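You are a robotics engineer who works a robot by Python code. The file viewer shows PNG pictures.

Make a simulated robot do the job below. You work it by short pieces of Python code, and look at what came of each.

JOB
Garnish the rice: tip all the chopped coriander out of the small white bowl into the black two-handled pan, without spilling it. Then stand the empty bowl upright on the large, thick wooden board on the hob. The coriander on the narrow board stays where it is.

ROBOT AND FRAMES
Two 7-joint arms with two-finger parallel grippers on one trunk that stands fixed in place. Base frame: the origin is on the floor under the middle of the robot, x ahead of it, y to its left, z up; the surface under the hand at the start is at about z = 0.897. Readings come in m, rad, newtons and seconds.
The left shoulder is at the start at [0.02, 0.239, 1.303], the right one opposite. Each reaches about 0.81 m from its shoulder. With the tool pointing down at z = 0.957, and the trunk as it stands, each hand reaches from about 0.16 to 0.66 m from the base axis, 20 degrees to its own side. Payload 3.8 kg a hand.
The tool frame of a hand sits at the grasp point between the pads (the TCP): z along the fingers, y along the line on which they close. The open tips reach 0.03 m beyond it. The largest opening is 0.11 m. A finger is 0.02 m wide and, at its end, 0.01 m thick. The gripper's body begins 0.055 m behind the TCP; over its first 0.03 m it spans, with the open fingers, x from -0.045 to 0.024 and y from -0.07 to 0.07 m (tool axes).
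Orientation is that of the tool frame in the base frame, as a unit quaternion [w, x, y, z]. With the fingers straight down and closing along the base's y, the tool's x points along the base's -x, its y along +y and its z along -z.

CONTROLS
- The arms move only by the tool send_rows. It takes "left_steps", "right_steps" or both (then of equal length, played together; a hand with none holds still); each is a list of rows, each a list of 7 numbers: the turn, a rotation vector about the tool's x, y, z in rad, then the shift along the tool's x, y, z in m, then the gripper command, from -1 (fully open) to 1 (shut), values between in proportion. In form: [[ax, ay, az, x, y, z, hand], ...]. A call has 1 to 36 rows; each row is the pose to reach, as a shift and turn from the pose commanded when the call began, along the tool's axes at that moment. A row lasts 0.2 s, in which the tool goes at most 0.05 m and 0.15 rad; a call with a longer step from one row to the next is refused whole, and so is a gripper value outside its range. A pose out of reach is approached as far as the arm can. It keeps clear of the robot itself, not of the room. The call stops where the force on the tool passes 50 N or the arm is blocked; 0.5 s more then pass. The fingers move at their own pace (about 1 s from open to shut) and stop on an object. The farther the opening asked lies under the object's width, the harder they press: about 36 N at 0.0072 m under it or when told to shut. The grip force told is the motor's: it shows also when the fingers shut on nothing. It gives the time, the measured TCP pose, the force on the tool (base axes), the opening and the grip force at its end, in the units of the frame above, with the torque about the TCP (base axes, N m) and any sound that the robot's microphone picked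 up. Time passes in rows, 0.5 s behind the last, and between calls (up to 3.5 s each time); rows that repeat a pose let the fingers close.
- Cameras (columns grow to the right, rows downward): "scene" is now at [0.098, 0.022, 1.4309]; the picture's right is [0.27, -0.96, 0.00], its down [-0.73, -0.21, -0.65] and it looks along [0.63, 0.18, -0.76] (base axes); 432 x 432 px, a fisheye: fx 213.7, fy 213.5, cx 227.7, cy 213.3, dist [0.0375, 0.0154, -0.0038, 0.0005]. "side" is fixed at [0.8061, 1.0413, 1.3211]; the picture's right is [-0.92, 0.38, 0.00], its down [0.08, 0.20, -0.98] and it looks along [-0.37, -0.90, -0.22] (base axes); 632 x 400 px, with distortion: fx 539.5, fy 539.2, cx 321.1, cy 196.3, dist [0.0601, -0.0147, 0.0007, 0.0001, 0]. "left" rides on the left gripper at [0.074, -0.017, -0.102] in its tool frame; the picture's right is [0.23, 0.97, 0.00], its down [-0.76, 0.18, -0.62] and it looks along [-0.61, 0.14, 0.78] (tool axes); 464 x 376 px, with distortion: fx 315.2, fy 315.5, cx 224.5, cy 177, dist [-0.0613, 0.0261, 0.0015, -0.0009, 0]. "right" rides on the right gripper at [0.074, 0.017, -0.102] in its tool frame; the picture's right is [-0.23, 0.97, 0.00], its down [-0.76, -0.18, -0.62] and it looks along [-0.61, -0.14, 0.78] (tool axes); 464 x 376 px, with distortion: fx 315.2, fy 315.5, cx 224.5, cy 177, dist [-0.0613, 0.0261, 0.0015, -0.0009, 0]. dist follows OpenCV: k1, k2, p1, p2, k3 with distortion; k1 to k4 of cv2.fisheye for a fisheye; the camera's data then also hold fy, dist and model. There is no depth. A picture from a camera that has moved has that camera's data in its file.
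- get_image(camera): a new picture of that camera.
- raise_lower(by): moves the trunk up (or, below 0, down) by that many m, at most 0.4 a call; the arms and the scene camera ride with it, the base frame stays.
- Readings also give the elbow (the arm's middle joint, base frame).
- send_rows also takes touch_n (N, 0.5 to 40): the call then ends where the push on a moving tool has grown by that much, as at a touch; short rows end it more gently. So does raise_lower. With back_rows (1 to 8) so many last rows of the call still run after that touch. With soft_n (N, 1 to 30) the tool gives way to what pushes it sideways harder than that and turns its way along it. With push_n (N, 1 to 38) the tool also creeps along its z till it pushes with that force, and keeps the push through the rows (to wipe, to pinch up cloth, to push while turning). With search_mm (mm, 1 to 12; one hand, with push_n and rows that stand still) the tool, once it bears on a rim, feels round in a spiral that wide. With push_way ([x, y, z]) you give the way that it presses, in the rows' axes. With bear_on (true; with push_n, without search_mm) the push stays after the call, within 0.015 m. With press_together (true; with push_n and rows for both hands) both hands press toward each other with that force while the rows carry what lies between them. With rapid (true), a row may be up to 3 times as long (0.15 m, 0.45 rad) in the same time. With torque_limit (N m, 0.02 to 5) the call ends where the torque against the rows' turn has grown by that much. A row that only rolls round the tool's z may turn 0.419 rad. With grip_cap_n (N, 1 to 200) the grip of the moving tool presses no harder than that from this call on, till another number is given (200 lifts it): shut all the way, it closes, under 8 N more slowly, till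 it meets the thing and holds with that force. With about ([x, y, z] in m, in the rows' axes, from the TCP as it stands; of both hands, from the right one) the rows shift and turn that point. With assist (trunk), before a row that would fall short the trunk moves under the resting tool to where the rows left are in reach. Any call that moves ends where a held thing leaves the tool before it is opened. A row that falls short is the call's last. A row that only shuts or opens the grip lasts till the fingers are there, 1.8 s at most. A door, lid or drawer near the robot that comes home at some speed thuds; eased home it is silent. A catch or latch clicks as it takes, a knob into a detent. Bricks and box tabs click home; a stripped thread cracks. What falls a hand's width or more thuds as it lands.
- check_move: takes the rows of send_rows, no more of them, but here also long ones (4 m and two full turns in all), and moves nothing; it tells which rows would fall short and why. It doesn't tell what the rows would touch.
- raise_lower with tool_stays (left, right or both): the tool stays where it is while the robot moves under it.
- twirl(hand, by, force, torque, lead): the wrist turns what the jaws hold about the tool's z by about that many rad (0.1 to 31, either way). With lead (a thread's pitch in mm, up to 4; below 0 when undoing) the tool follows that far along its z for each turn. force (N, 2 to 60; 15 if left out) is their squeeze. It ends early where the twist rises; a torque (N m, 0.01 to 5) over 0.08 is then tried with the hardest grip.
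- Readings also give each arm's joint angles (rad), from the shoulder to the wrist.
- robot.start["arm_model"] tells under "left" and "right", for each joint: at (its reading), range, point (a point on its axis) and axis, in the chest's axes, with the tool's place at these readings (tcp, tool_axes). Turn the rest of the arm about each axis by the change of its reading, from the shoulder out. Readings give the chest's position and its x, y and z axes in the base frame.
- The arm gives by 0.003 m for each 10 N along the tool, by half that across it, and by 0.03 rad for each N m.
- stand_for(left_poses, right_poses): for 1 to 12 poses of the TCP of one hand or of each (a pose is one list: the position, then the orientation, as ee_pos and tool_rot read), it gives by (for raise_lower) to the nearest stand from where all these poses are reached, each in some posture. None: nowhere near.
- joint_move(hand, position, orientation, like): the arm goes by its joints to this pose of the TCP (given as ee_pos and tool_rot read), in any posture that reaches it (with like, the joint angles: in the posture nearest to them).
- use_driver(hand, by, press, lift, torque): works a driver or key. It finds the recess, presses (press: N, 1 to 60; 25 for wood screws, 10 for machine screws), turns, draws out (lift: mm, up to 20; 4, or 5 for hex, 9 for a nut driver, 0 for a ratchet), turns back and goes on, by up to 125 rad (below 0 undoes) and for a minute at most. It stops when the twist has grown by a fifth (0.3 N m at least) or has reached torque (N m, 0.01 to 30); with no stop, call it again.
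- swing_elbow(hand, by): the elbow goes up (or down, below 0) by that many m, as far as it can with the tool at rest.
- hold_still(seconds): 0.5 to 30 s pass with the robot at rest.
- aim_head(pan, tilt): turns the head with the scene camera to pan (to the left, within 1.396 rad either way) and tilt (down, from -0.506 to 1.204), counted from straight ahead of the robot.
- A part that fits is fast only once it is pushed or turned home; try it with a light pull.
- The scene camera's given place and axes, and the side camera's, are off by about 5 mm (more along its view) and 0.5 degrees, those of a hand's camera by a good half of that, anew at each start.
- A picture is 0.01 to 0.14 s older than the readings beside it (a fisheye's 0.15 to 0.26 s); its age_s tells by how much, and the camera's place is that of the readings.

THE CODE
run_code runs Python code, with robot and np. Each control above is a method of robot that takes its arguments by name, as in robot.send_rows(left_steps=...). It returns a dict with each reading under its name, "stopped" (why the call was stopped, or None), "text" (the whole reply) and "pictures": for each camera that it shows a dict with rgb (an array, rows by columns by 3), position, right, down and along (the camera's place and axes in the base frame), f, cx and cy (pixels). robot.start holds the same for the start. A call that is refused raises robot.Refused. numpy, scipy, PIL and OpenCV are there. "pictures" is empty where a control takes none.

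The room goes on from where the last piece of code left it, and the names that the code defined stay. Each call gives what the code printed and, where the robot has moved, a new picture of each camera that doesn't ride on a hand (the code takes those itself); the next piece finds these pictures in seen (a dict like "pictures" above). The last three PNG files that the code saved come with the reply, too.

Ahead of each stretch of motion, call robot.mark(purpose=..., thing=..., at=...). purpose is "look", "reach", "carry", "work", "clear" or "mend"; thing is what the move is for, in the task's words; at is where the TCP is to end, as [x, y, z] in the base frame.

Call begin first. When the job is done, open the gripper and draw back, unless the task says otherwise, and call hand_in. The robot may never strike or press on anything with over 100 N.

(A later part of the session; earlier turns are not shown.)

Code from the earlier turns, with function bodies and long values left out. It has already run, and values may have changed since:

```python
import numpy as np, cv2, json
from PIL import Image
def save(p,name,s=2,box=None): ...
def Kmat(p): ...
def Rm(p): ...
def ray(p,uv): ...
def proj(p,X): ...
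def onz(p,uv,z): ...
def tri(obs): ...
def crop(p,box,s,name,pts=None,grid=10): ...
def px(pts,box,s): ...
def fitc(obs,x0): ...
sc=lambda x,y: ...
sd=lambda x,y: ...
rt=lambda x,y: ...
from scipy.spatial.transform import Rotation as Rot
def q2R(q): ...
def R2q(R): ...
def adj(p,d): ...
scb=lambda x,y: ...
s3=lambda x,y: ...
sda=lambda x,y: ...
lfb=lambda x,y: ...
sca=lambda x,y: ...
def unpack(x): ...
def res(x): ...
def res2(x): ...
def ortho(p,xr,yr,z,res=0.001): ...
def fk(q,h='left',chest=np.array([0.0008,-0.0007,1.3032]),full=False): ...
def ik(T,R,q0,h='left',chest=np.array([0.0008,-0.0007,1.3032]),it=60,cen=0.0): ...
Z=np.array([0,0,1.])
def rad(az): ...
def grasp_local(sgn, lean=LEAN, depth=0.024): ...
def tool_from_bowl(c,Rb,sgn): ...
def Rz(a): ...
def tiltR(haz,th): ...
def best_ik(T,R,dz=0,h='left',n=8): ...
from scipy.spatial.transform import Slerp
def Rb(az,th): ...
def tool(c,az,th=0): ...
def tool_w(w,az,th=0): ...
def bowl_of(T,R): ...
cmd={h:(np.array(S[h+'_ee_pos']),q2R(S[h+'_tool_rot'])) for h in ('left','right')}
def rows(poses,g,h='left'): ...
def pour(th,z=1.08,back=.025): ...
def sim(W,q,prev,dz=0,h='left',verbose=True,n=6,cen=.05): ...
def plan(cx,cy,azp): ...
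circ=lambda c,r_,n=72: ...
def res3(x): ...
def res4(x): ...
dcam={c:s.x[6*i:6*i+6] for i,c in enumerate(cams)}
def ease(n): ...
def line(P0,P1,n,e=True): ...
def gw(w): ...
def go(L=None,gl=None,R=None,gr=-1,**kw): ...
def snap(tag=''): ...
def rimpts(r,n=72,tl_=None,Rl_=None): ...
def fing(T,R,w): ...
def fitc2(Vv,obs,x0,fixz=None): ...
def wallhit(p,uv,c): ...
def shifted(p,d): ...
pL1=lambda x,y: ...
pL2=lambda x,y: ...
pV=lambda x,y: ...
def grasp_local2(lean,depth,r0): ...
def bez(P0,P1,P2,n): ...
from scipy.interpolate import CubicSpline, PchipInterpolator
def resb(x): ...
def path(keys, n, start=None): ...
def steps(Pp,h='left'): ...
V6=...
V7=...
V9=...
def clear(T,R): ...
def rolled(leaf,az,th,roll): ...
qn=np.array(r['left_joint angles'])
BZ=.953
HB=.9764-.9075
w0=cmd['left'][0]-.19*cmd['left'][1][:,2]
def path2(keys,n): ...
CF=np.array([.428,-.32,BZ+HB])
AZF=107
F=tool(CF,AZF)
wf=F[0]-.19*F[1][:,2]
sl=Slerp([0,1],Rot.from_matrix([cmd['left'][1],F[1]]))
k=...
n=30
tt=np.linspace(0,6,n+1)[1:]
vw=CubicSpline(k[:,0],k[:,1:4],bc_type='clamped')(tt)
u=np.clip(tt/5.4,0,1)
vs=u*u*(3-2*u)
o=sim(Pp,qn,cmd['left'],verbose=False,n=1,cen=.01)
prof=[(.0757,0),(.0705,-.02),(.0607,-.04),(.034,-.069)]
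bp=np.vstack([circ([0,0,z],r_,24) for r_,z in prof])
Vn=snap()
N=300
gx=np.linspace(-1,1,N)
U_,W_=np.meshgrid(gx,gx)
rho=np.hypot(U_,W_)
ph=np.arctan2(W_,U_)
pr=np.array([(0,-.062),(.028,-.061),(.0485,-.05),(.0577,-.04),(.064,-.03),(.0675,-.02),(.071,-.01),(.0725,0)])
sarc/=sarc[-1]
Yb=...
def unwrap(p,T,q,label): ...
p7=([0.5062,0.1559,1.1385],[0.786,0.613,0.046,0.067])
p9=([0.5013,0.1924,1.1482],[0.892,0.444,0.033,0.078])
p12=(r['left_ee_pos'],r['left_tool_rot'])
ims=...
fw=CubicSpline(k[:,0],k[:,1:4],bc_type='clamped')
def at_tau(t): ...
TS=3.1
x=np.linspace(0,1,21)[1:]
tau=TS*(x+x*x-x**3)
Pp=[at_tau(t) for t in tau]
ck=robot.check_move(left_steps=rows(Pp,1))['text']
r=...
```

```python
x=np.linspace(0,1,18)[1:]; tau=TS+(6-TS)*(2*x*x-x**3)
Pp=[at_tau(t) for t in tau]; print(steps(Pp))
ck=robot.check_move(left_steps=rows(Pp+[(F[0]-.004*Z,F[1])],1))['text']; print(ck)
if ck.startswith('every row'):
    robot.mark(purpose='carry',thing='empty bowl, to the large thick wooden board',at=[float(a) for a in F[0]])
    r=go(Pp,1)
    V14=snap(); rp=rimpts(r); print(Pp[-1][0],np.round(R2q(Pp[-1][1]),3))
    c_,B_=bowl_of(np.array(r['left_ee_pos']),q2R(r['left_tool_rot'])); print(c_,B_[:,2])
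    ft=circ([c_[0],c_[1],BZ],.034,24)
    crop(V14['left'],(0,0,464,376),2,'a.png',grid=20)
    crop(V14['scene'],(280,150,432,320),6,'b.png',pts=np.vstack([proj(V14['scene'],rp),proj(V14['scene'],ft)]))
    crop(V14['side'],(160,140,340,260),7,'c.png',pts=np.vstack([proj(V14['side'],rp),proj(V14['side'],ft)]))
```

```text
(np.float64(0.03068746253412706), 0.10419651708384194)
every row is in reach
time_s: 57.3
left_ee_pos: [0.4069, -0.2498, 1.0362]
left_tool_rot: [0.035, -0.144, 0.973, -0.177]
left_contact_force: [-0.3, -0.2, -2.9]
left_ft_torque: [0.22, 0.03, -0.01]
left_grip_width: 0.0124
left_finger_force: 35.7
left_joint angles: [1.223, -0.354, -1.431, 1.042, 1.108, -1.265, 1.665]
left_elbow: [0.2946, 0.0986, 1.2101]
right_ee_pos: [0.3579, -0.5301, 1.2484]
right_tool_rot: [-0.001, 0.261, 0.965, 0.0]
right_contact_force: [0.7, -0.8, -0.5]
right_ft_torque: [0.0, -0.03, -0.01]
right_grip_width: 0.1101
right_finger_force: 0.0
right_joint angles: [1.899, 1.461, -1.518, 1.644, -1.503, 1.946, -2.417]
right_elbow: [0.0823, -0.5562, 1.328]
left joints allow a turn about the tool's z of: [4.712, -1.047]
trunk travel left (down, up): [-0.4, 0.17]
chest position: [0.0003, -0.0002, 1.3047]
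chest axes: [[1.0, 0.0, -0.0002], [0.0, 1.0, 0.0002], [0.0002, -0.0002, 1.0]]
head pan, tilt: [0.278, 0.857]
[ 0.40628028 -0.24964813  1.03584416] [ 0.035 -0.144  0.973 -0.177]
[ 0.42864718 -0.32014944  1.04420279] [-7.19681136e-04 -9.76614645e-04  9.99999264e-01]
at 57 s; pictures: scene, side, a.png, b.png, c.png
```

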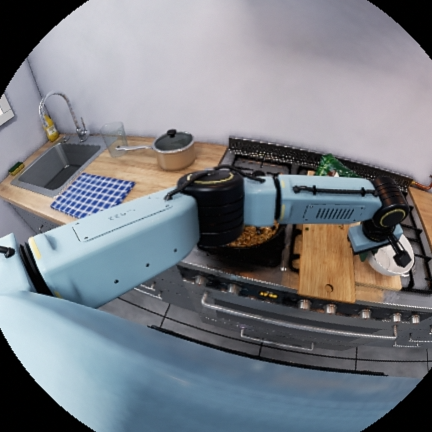

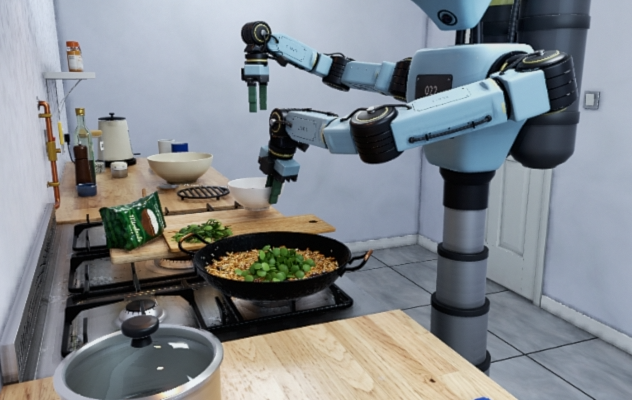

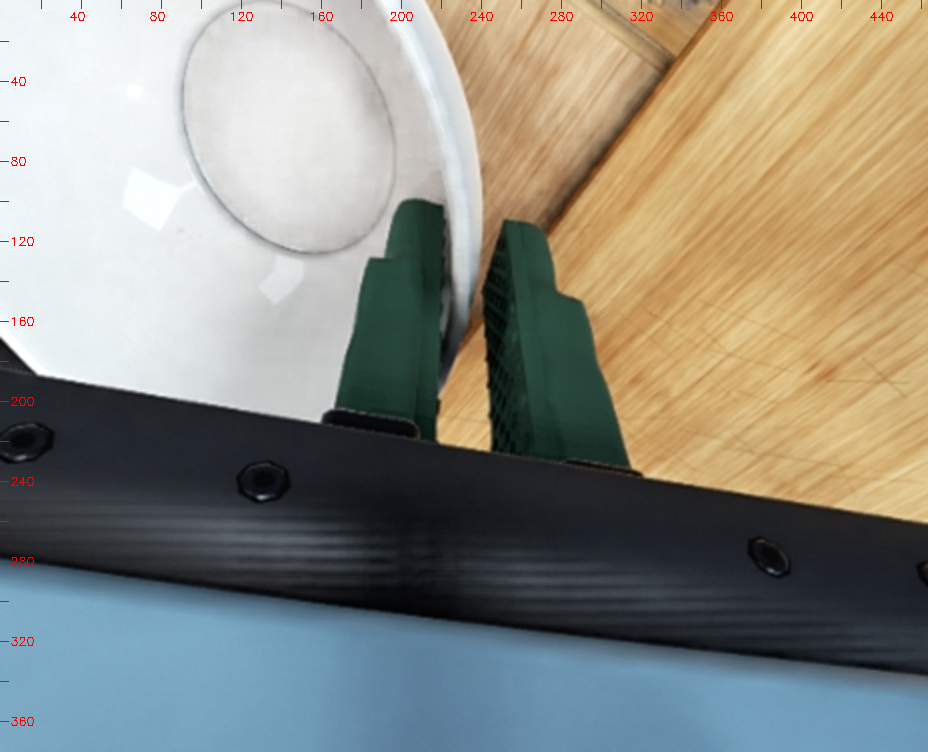

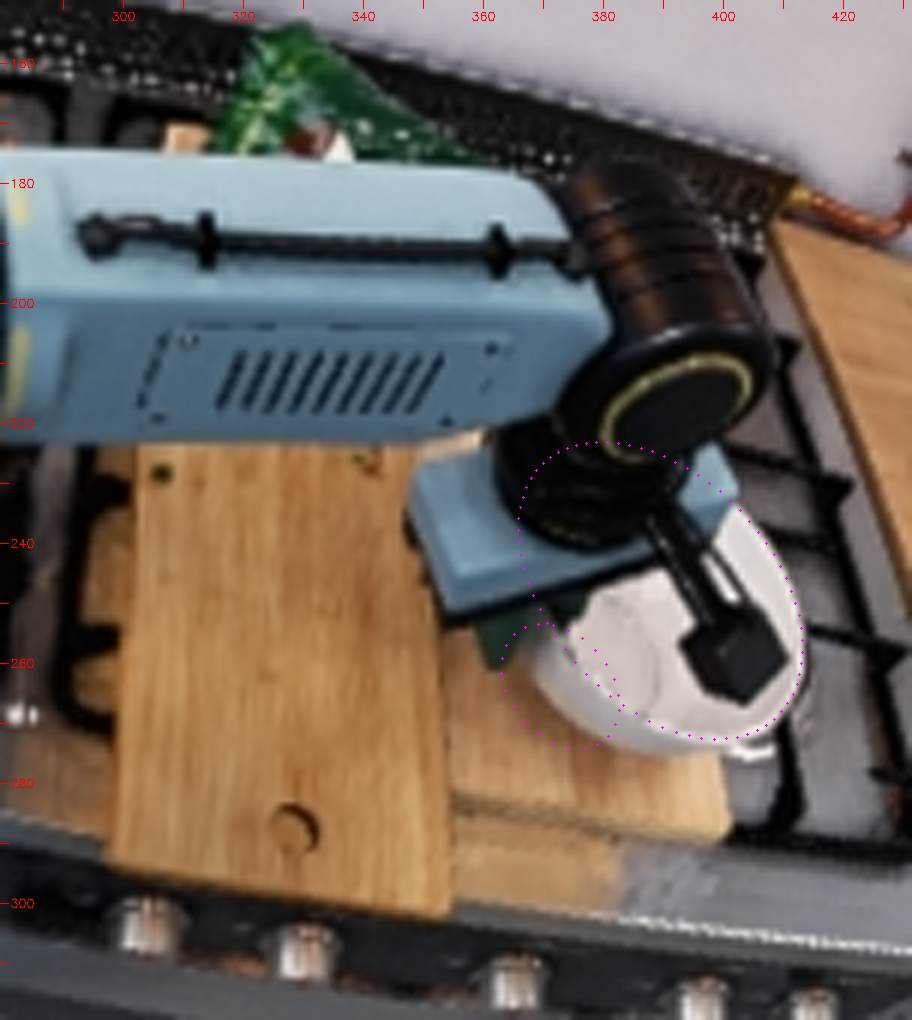

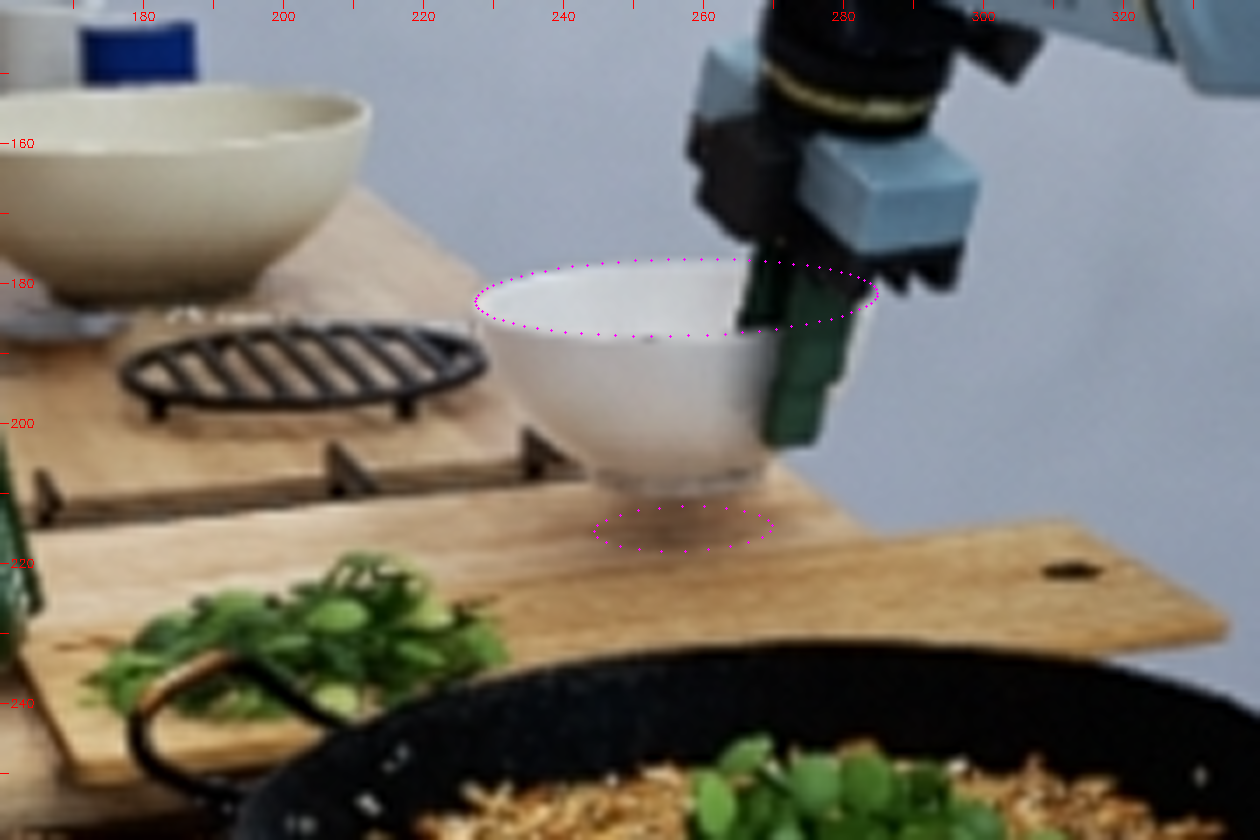

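```python
T0,R0=cmd['left']
Pp=[(T0-Z*a,R0) for a in (.005,.010,.014,.017,.019,.021,.0225,.024,.0255,.027,.0285,.030)]
robot.mark(purpose='carry',thing='empty bowl, onto the large thick wooden board',at=[float(a) for a in F[0]])
r=go(Pp,1,touch_n=3.0); print(r['stopped'])
cmd['left']=(np.array(r['left_ee_pos']),q2R(r['left_tool_rot']))
V15=snap(); rp=rimpts(r)
c_,B_=bowl_of(*cmd['left']); print(c_,B_[:,2])
crop(V15['left'],(0,0,464,376),2,'a.png',grid=20)
crop(V15['side'],(160,140,340,260),7,'c.png')
```

```text
time_s: 59.4
left_ee_pos: [0.406, -0.2489, 1.0148]
left_tool_rot: [0.035, -0.145, 0.973, -0.178]
left_contact_force: [-0.4, -0.2, -2.4]
left_ft_torque: [0.15, 0.09, -0.01]
left_grip_width: 0.0124
left_finger_force: 35.5
left_joint angles: [1.185, -0.356, -1.449, 1.021, 1.084, -1.232, 1.655]
left_elbow: [0.292, 0.0994, 1.1989]
right_ee_pos: [0.3578, -0.53, 1.2485]
right_tool_rot: [-0.001, 0.261, 0.965, 0.0]
right_contact_force: [1.4, -0.6, -0.6]
right_ft_torque: [-0.01, -0.01, -0.03]
right_grip_width: 0.1101
right_finger_force: 0.0
right_joint angles: [1.899, 1.461, -1.517, 1.644, -1.503, 1.946, -2.417]
right_elbow: [0.0823, -0.5562, 1.328]
left joints allow a turn about the tool's z of: [4.712, -0.524]
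trunk travel left (down, up): [-0.402, 0.168]
chest position: [0.0002, -0.0, 1.3047]
chest axes: [[1.0, 0.0, -0.0001], [0.0, 1.0, 0.0], [0.0001, 0.0, 1.0]]
head pan, tilt: [0.278, 0.857]
stopped in row 8 (left hand): the force on the tool changed by as much as was asked; the commanded pose now lies on the row's line, as far along as the tool got
stopped in row 8 (left hand): the force on the tool changed by as much as was asked; the commanded pose now lies on the row's line, as far along as the tool got
[ 0.42787959 -0.31919226  1.02294307] [-6.53760624e-04  1.03741080e-03  9.99999248e-01]
at 59 s; pictures: scene, side, a.png, c.png
```

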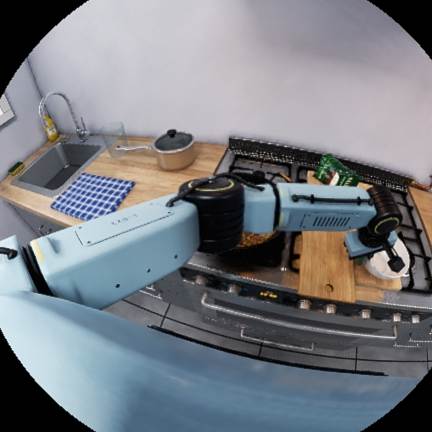

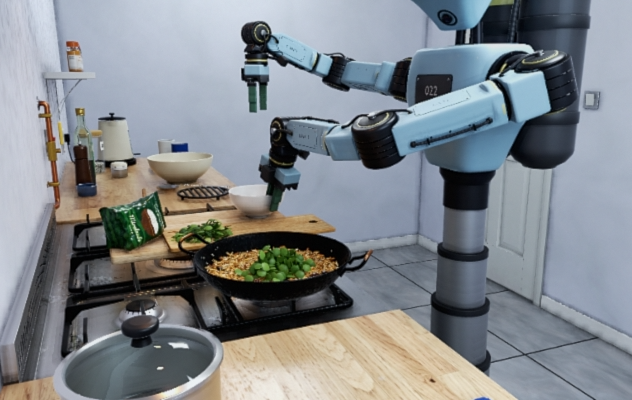

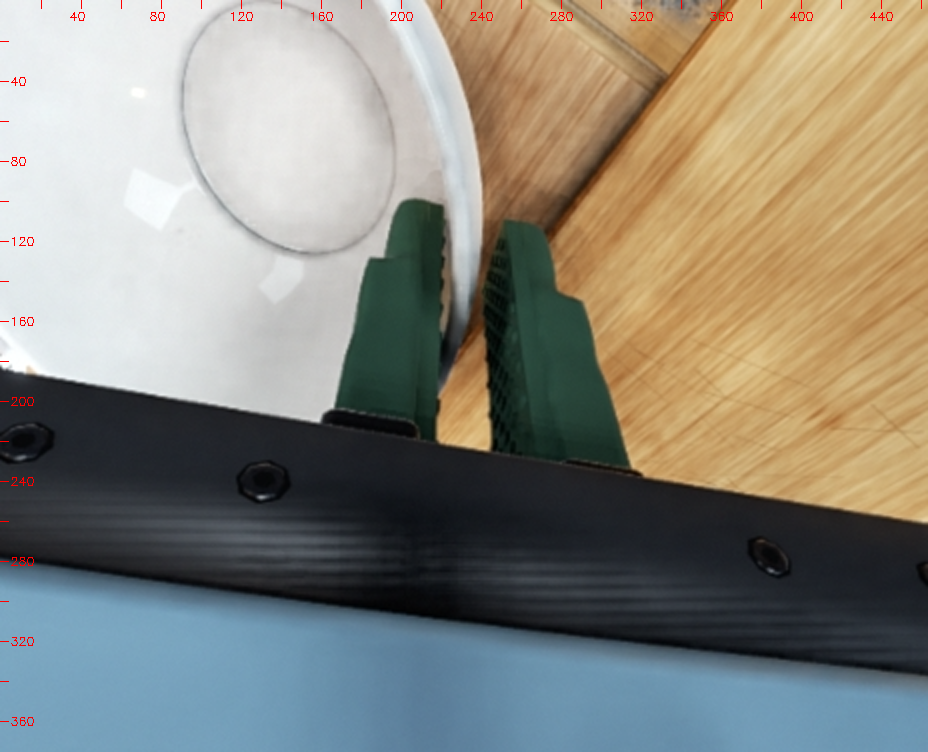

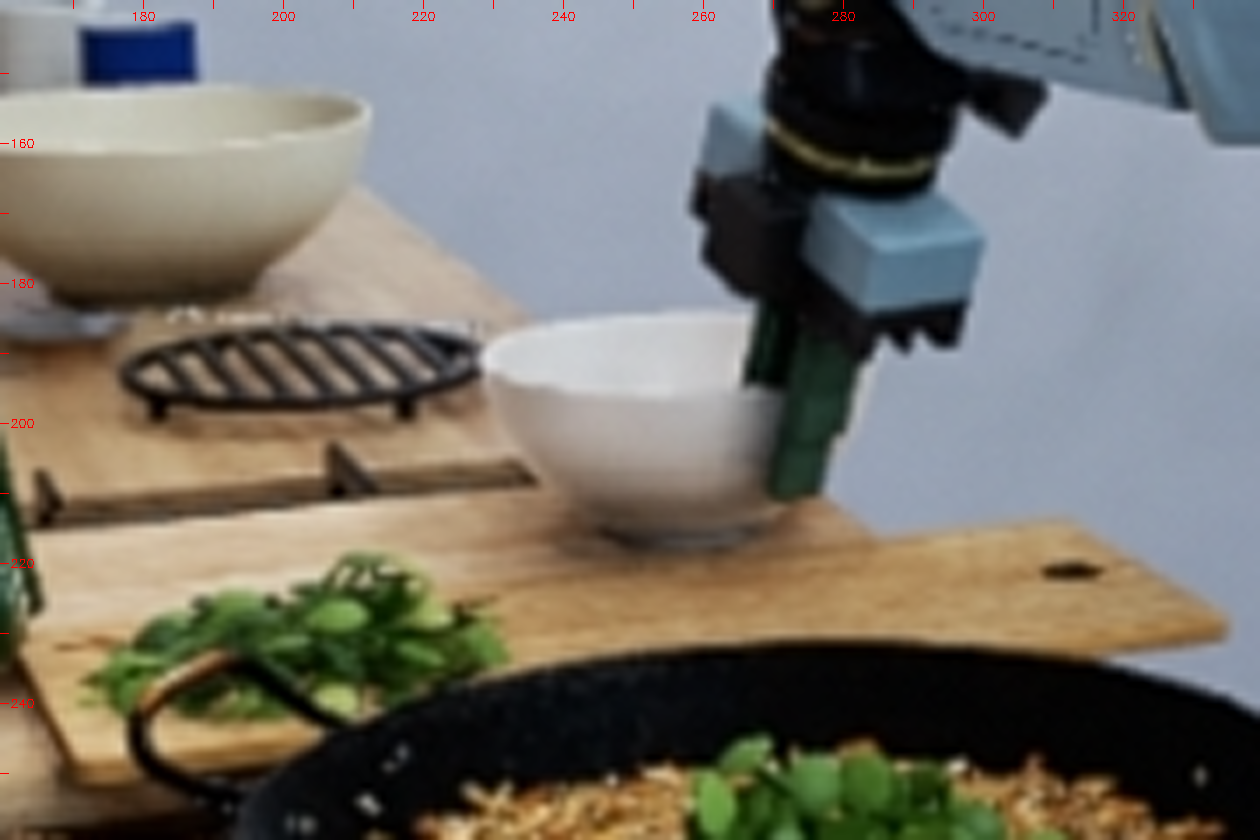

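```python
T0,R0=cmd['left']; T1=T0-.0007*Z
E=np.array([.37,-.115,1.19]); Mid=T1-.13*R0[:,2]
Pp=[(T1,R0)]*4+[((1-a)**2*T1+2*a*(1-a)*Mid+a*a*E,R0) for a in ease(12)]
g=[gw(.016),gw(.026),gw(.036),gw(.036)]+[gw(.036)]*4+[0,-.5]+[-1]*6
print(steps(Pp))
ck=robot.check_move(left_steps=rows(Pp,g))['text']; print(ck)
if ck.startswith('every row'):
    robot.mark(purpose='clear',thing='empty bowl',at=[float(a) for a in E])
    r=go(Pp,g)
    V16=snap()
    crop(V16['left'],(0,0,464,376),2,'a.png',grid=20)
    crop(V16['scene'],(150,130,432,330),4,'b.png')
    crop(V16['side'],(80,140,480,400),3,'c.png')
```

```text
(np.float64(0.02813175240029844), 0.0)
every row is in reach
time_s: 63.5
left_ee_pos: [0.3711, -0.1167, 1.1918]
left_tool_rot: [0.033, -0.142, 0.973, -0.179]
left_contact_force: [-0.2, 0.3, -0.2]
left_ft_torque: [0.0, 0.04, 0.0]
left_grip_width: 0.1095
left_finger_force: 0.1
left_joint angles: [1.393, 0.045, -1.194, 1.745, 1.309, -1.621, 1.901]
left_elbow: [0.342, 0.225, 1.2616]
right_ee_pos: [0.3577, -0.5299, 1.2486]
right_tool_rot: [-0.001, 0.261, 0.965, 0.0]
right_contact_force: [0.0, 0.6, 0.7]
right_ft_torque: [0.0, 0.0, 0.01]
right_grip_width: 0.1101
right_finger_force: 0.1
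right_joint angles: [1.899, 1.461, -1.518, 1.646, -1.503, 1.946, -2.417]
right_elbow: [0.0819, -0.5554, 1.3289]
left joints allow a turn about the tool's z of: [4.887, -1.222]
trunk travel left (down, up): [-0.402, 0.168]
chest position: [0.0001, -0.0, 1.3051]
chest axes: [[1.0, 0.0, 0.0], [0.0, 1.0, 0.0], [0.0, 0.0, 1.0]]
head pan, tilt: [0.278, 0.857]
at 64 s; pictures: scene, side, a.png, b.png, c.png
```

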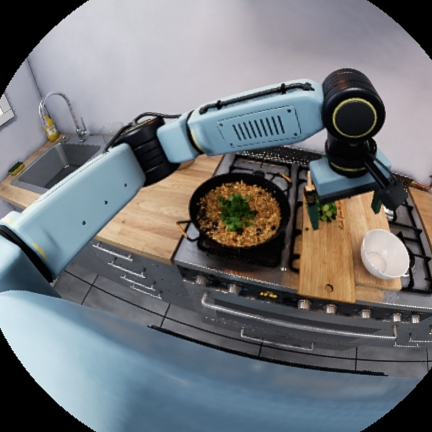

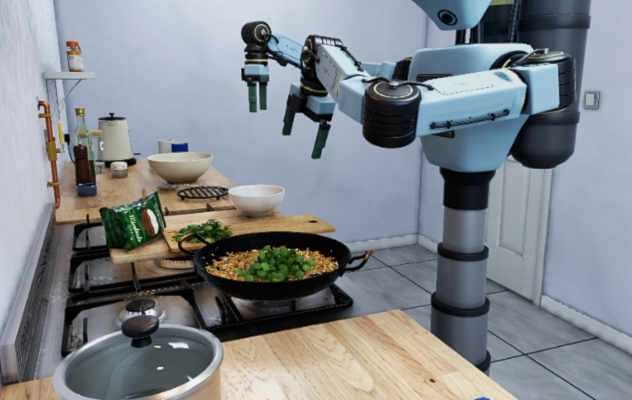

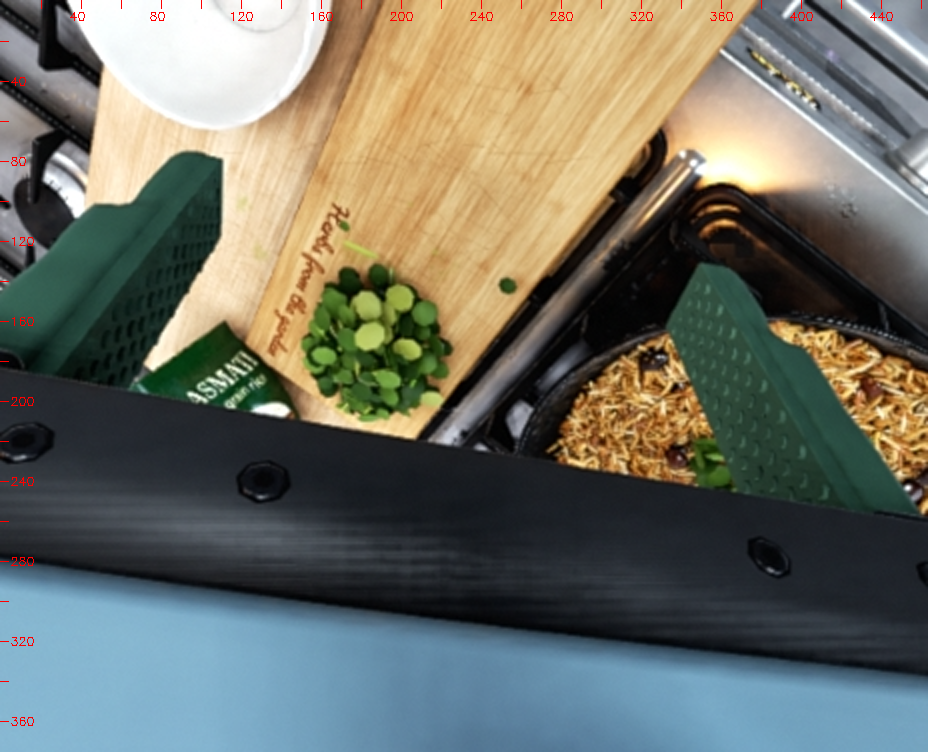

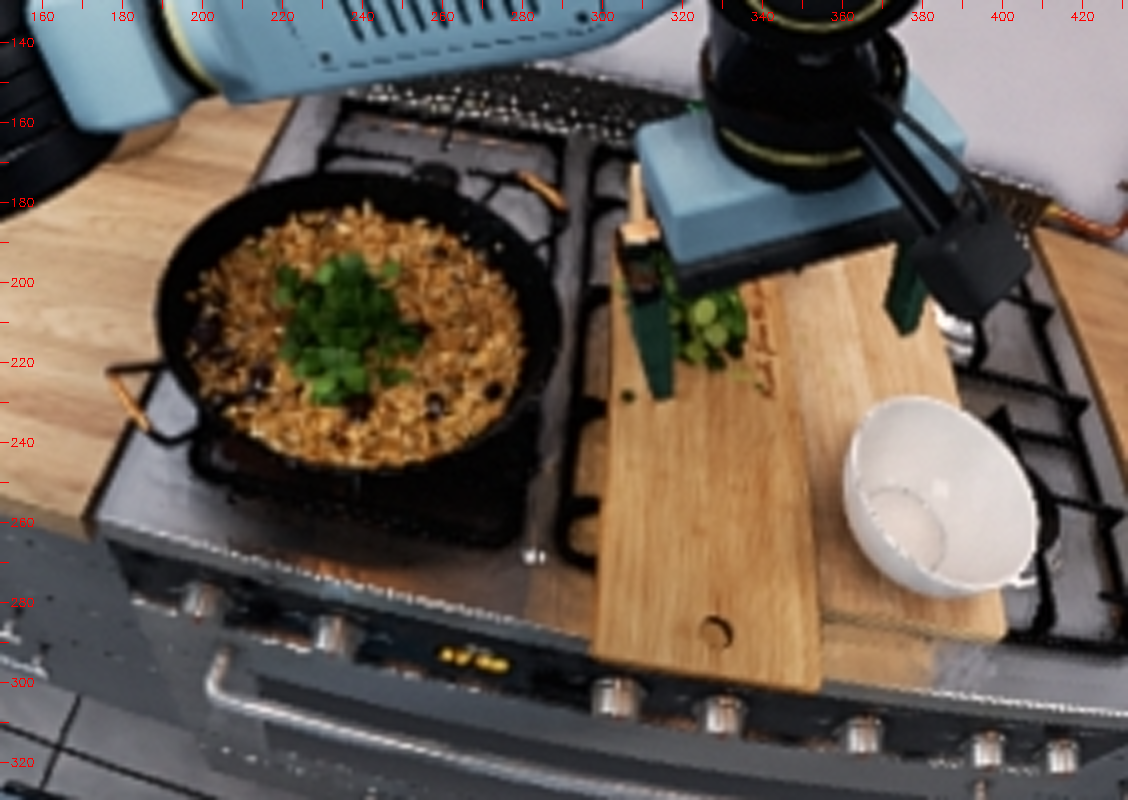

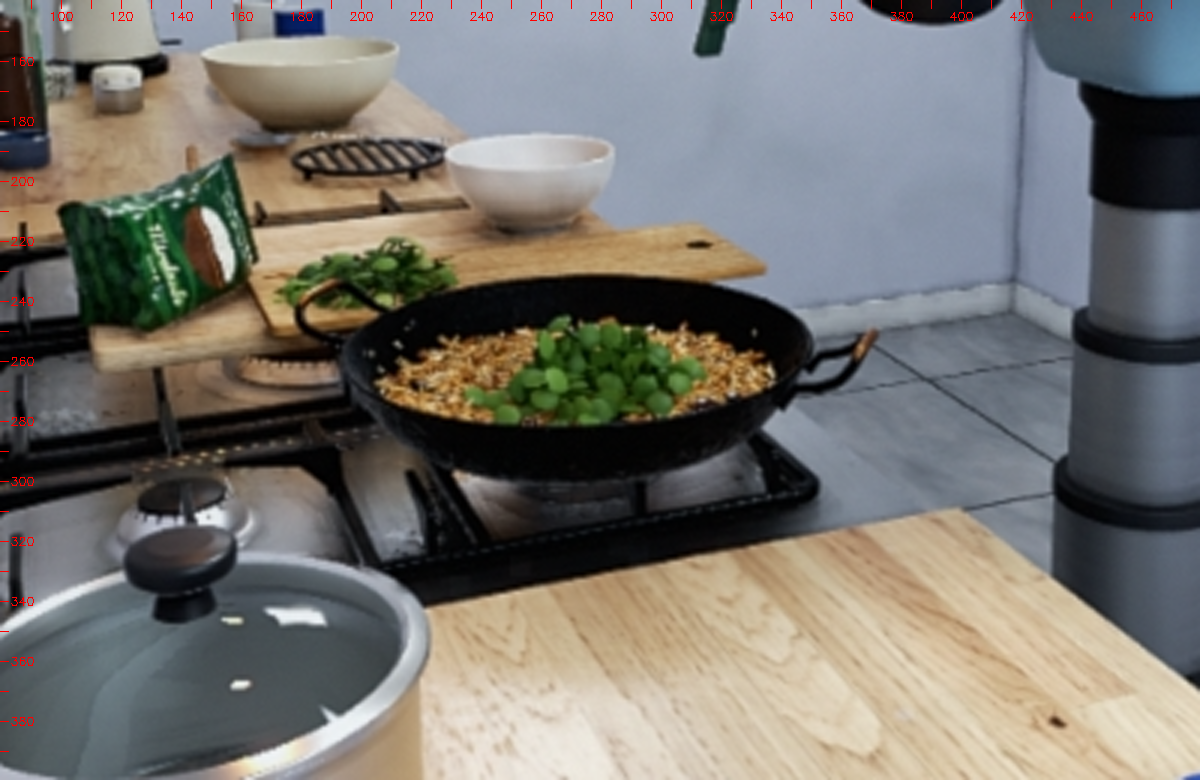

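Request:
hand_in()

```text
Handed in.
```

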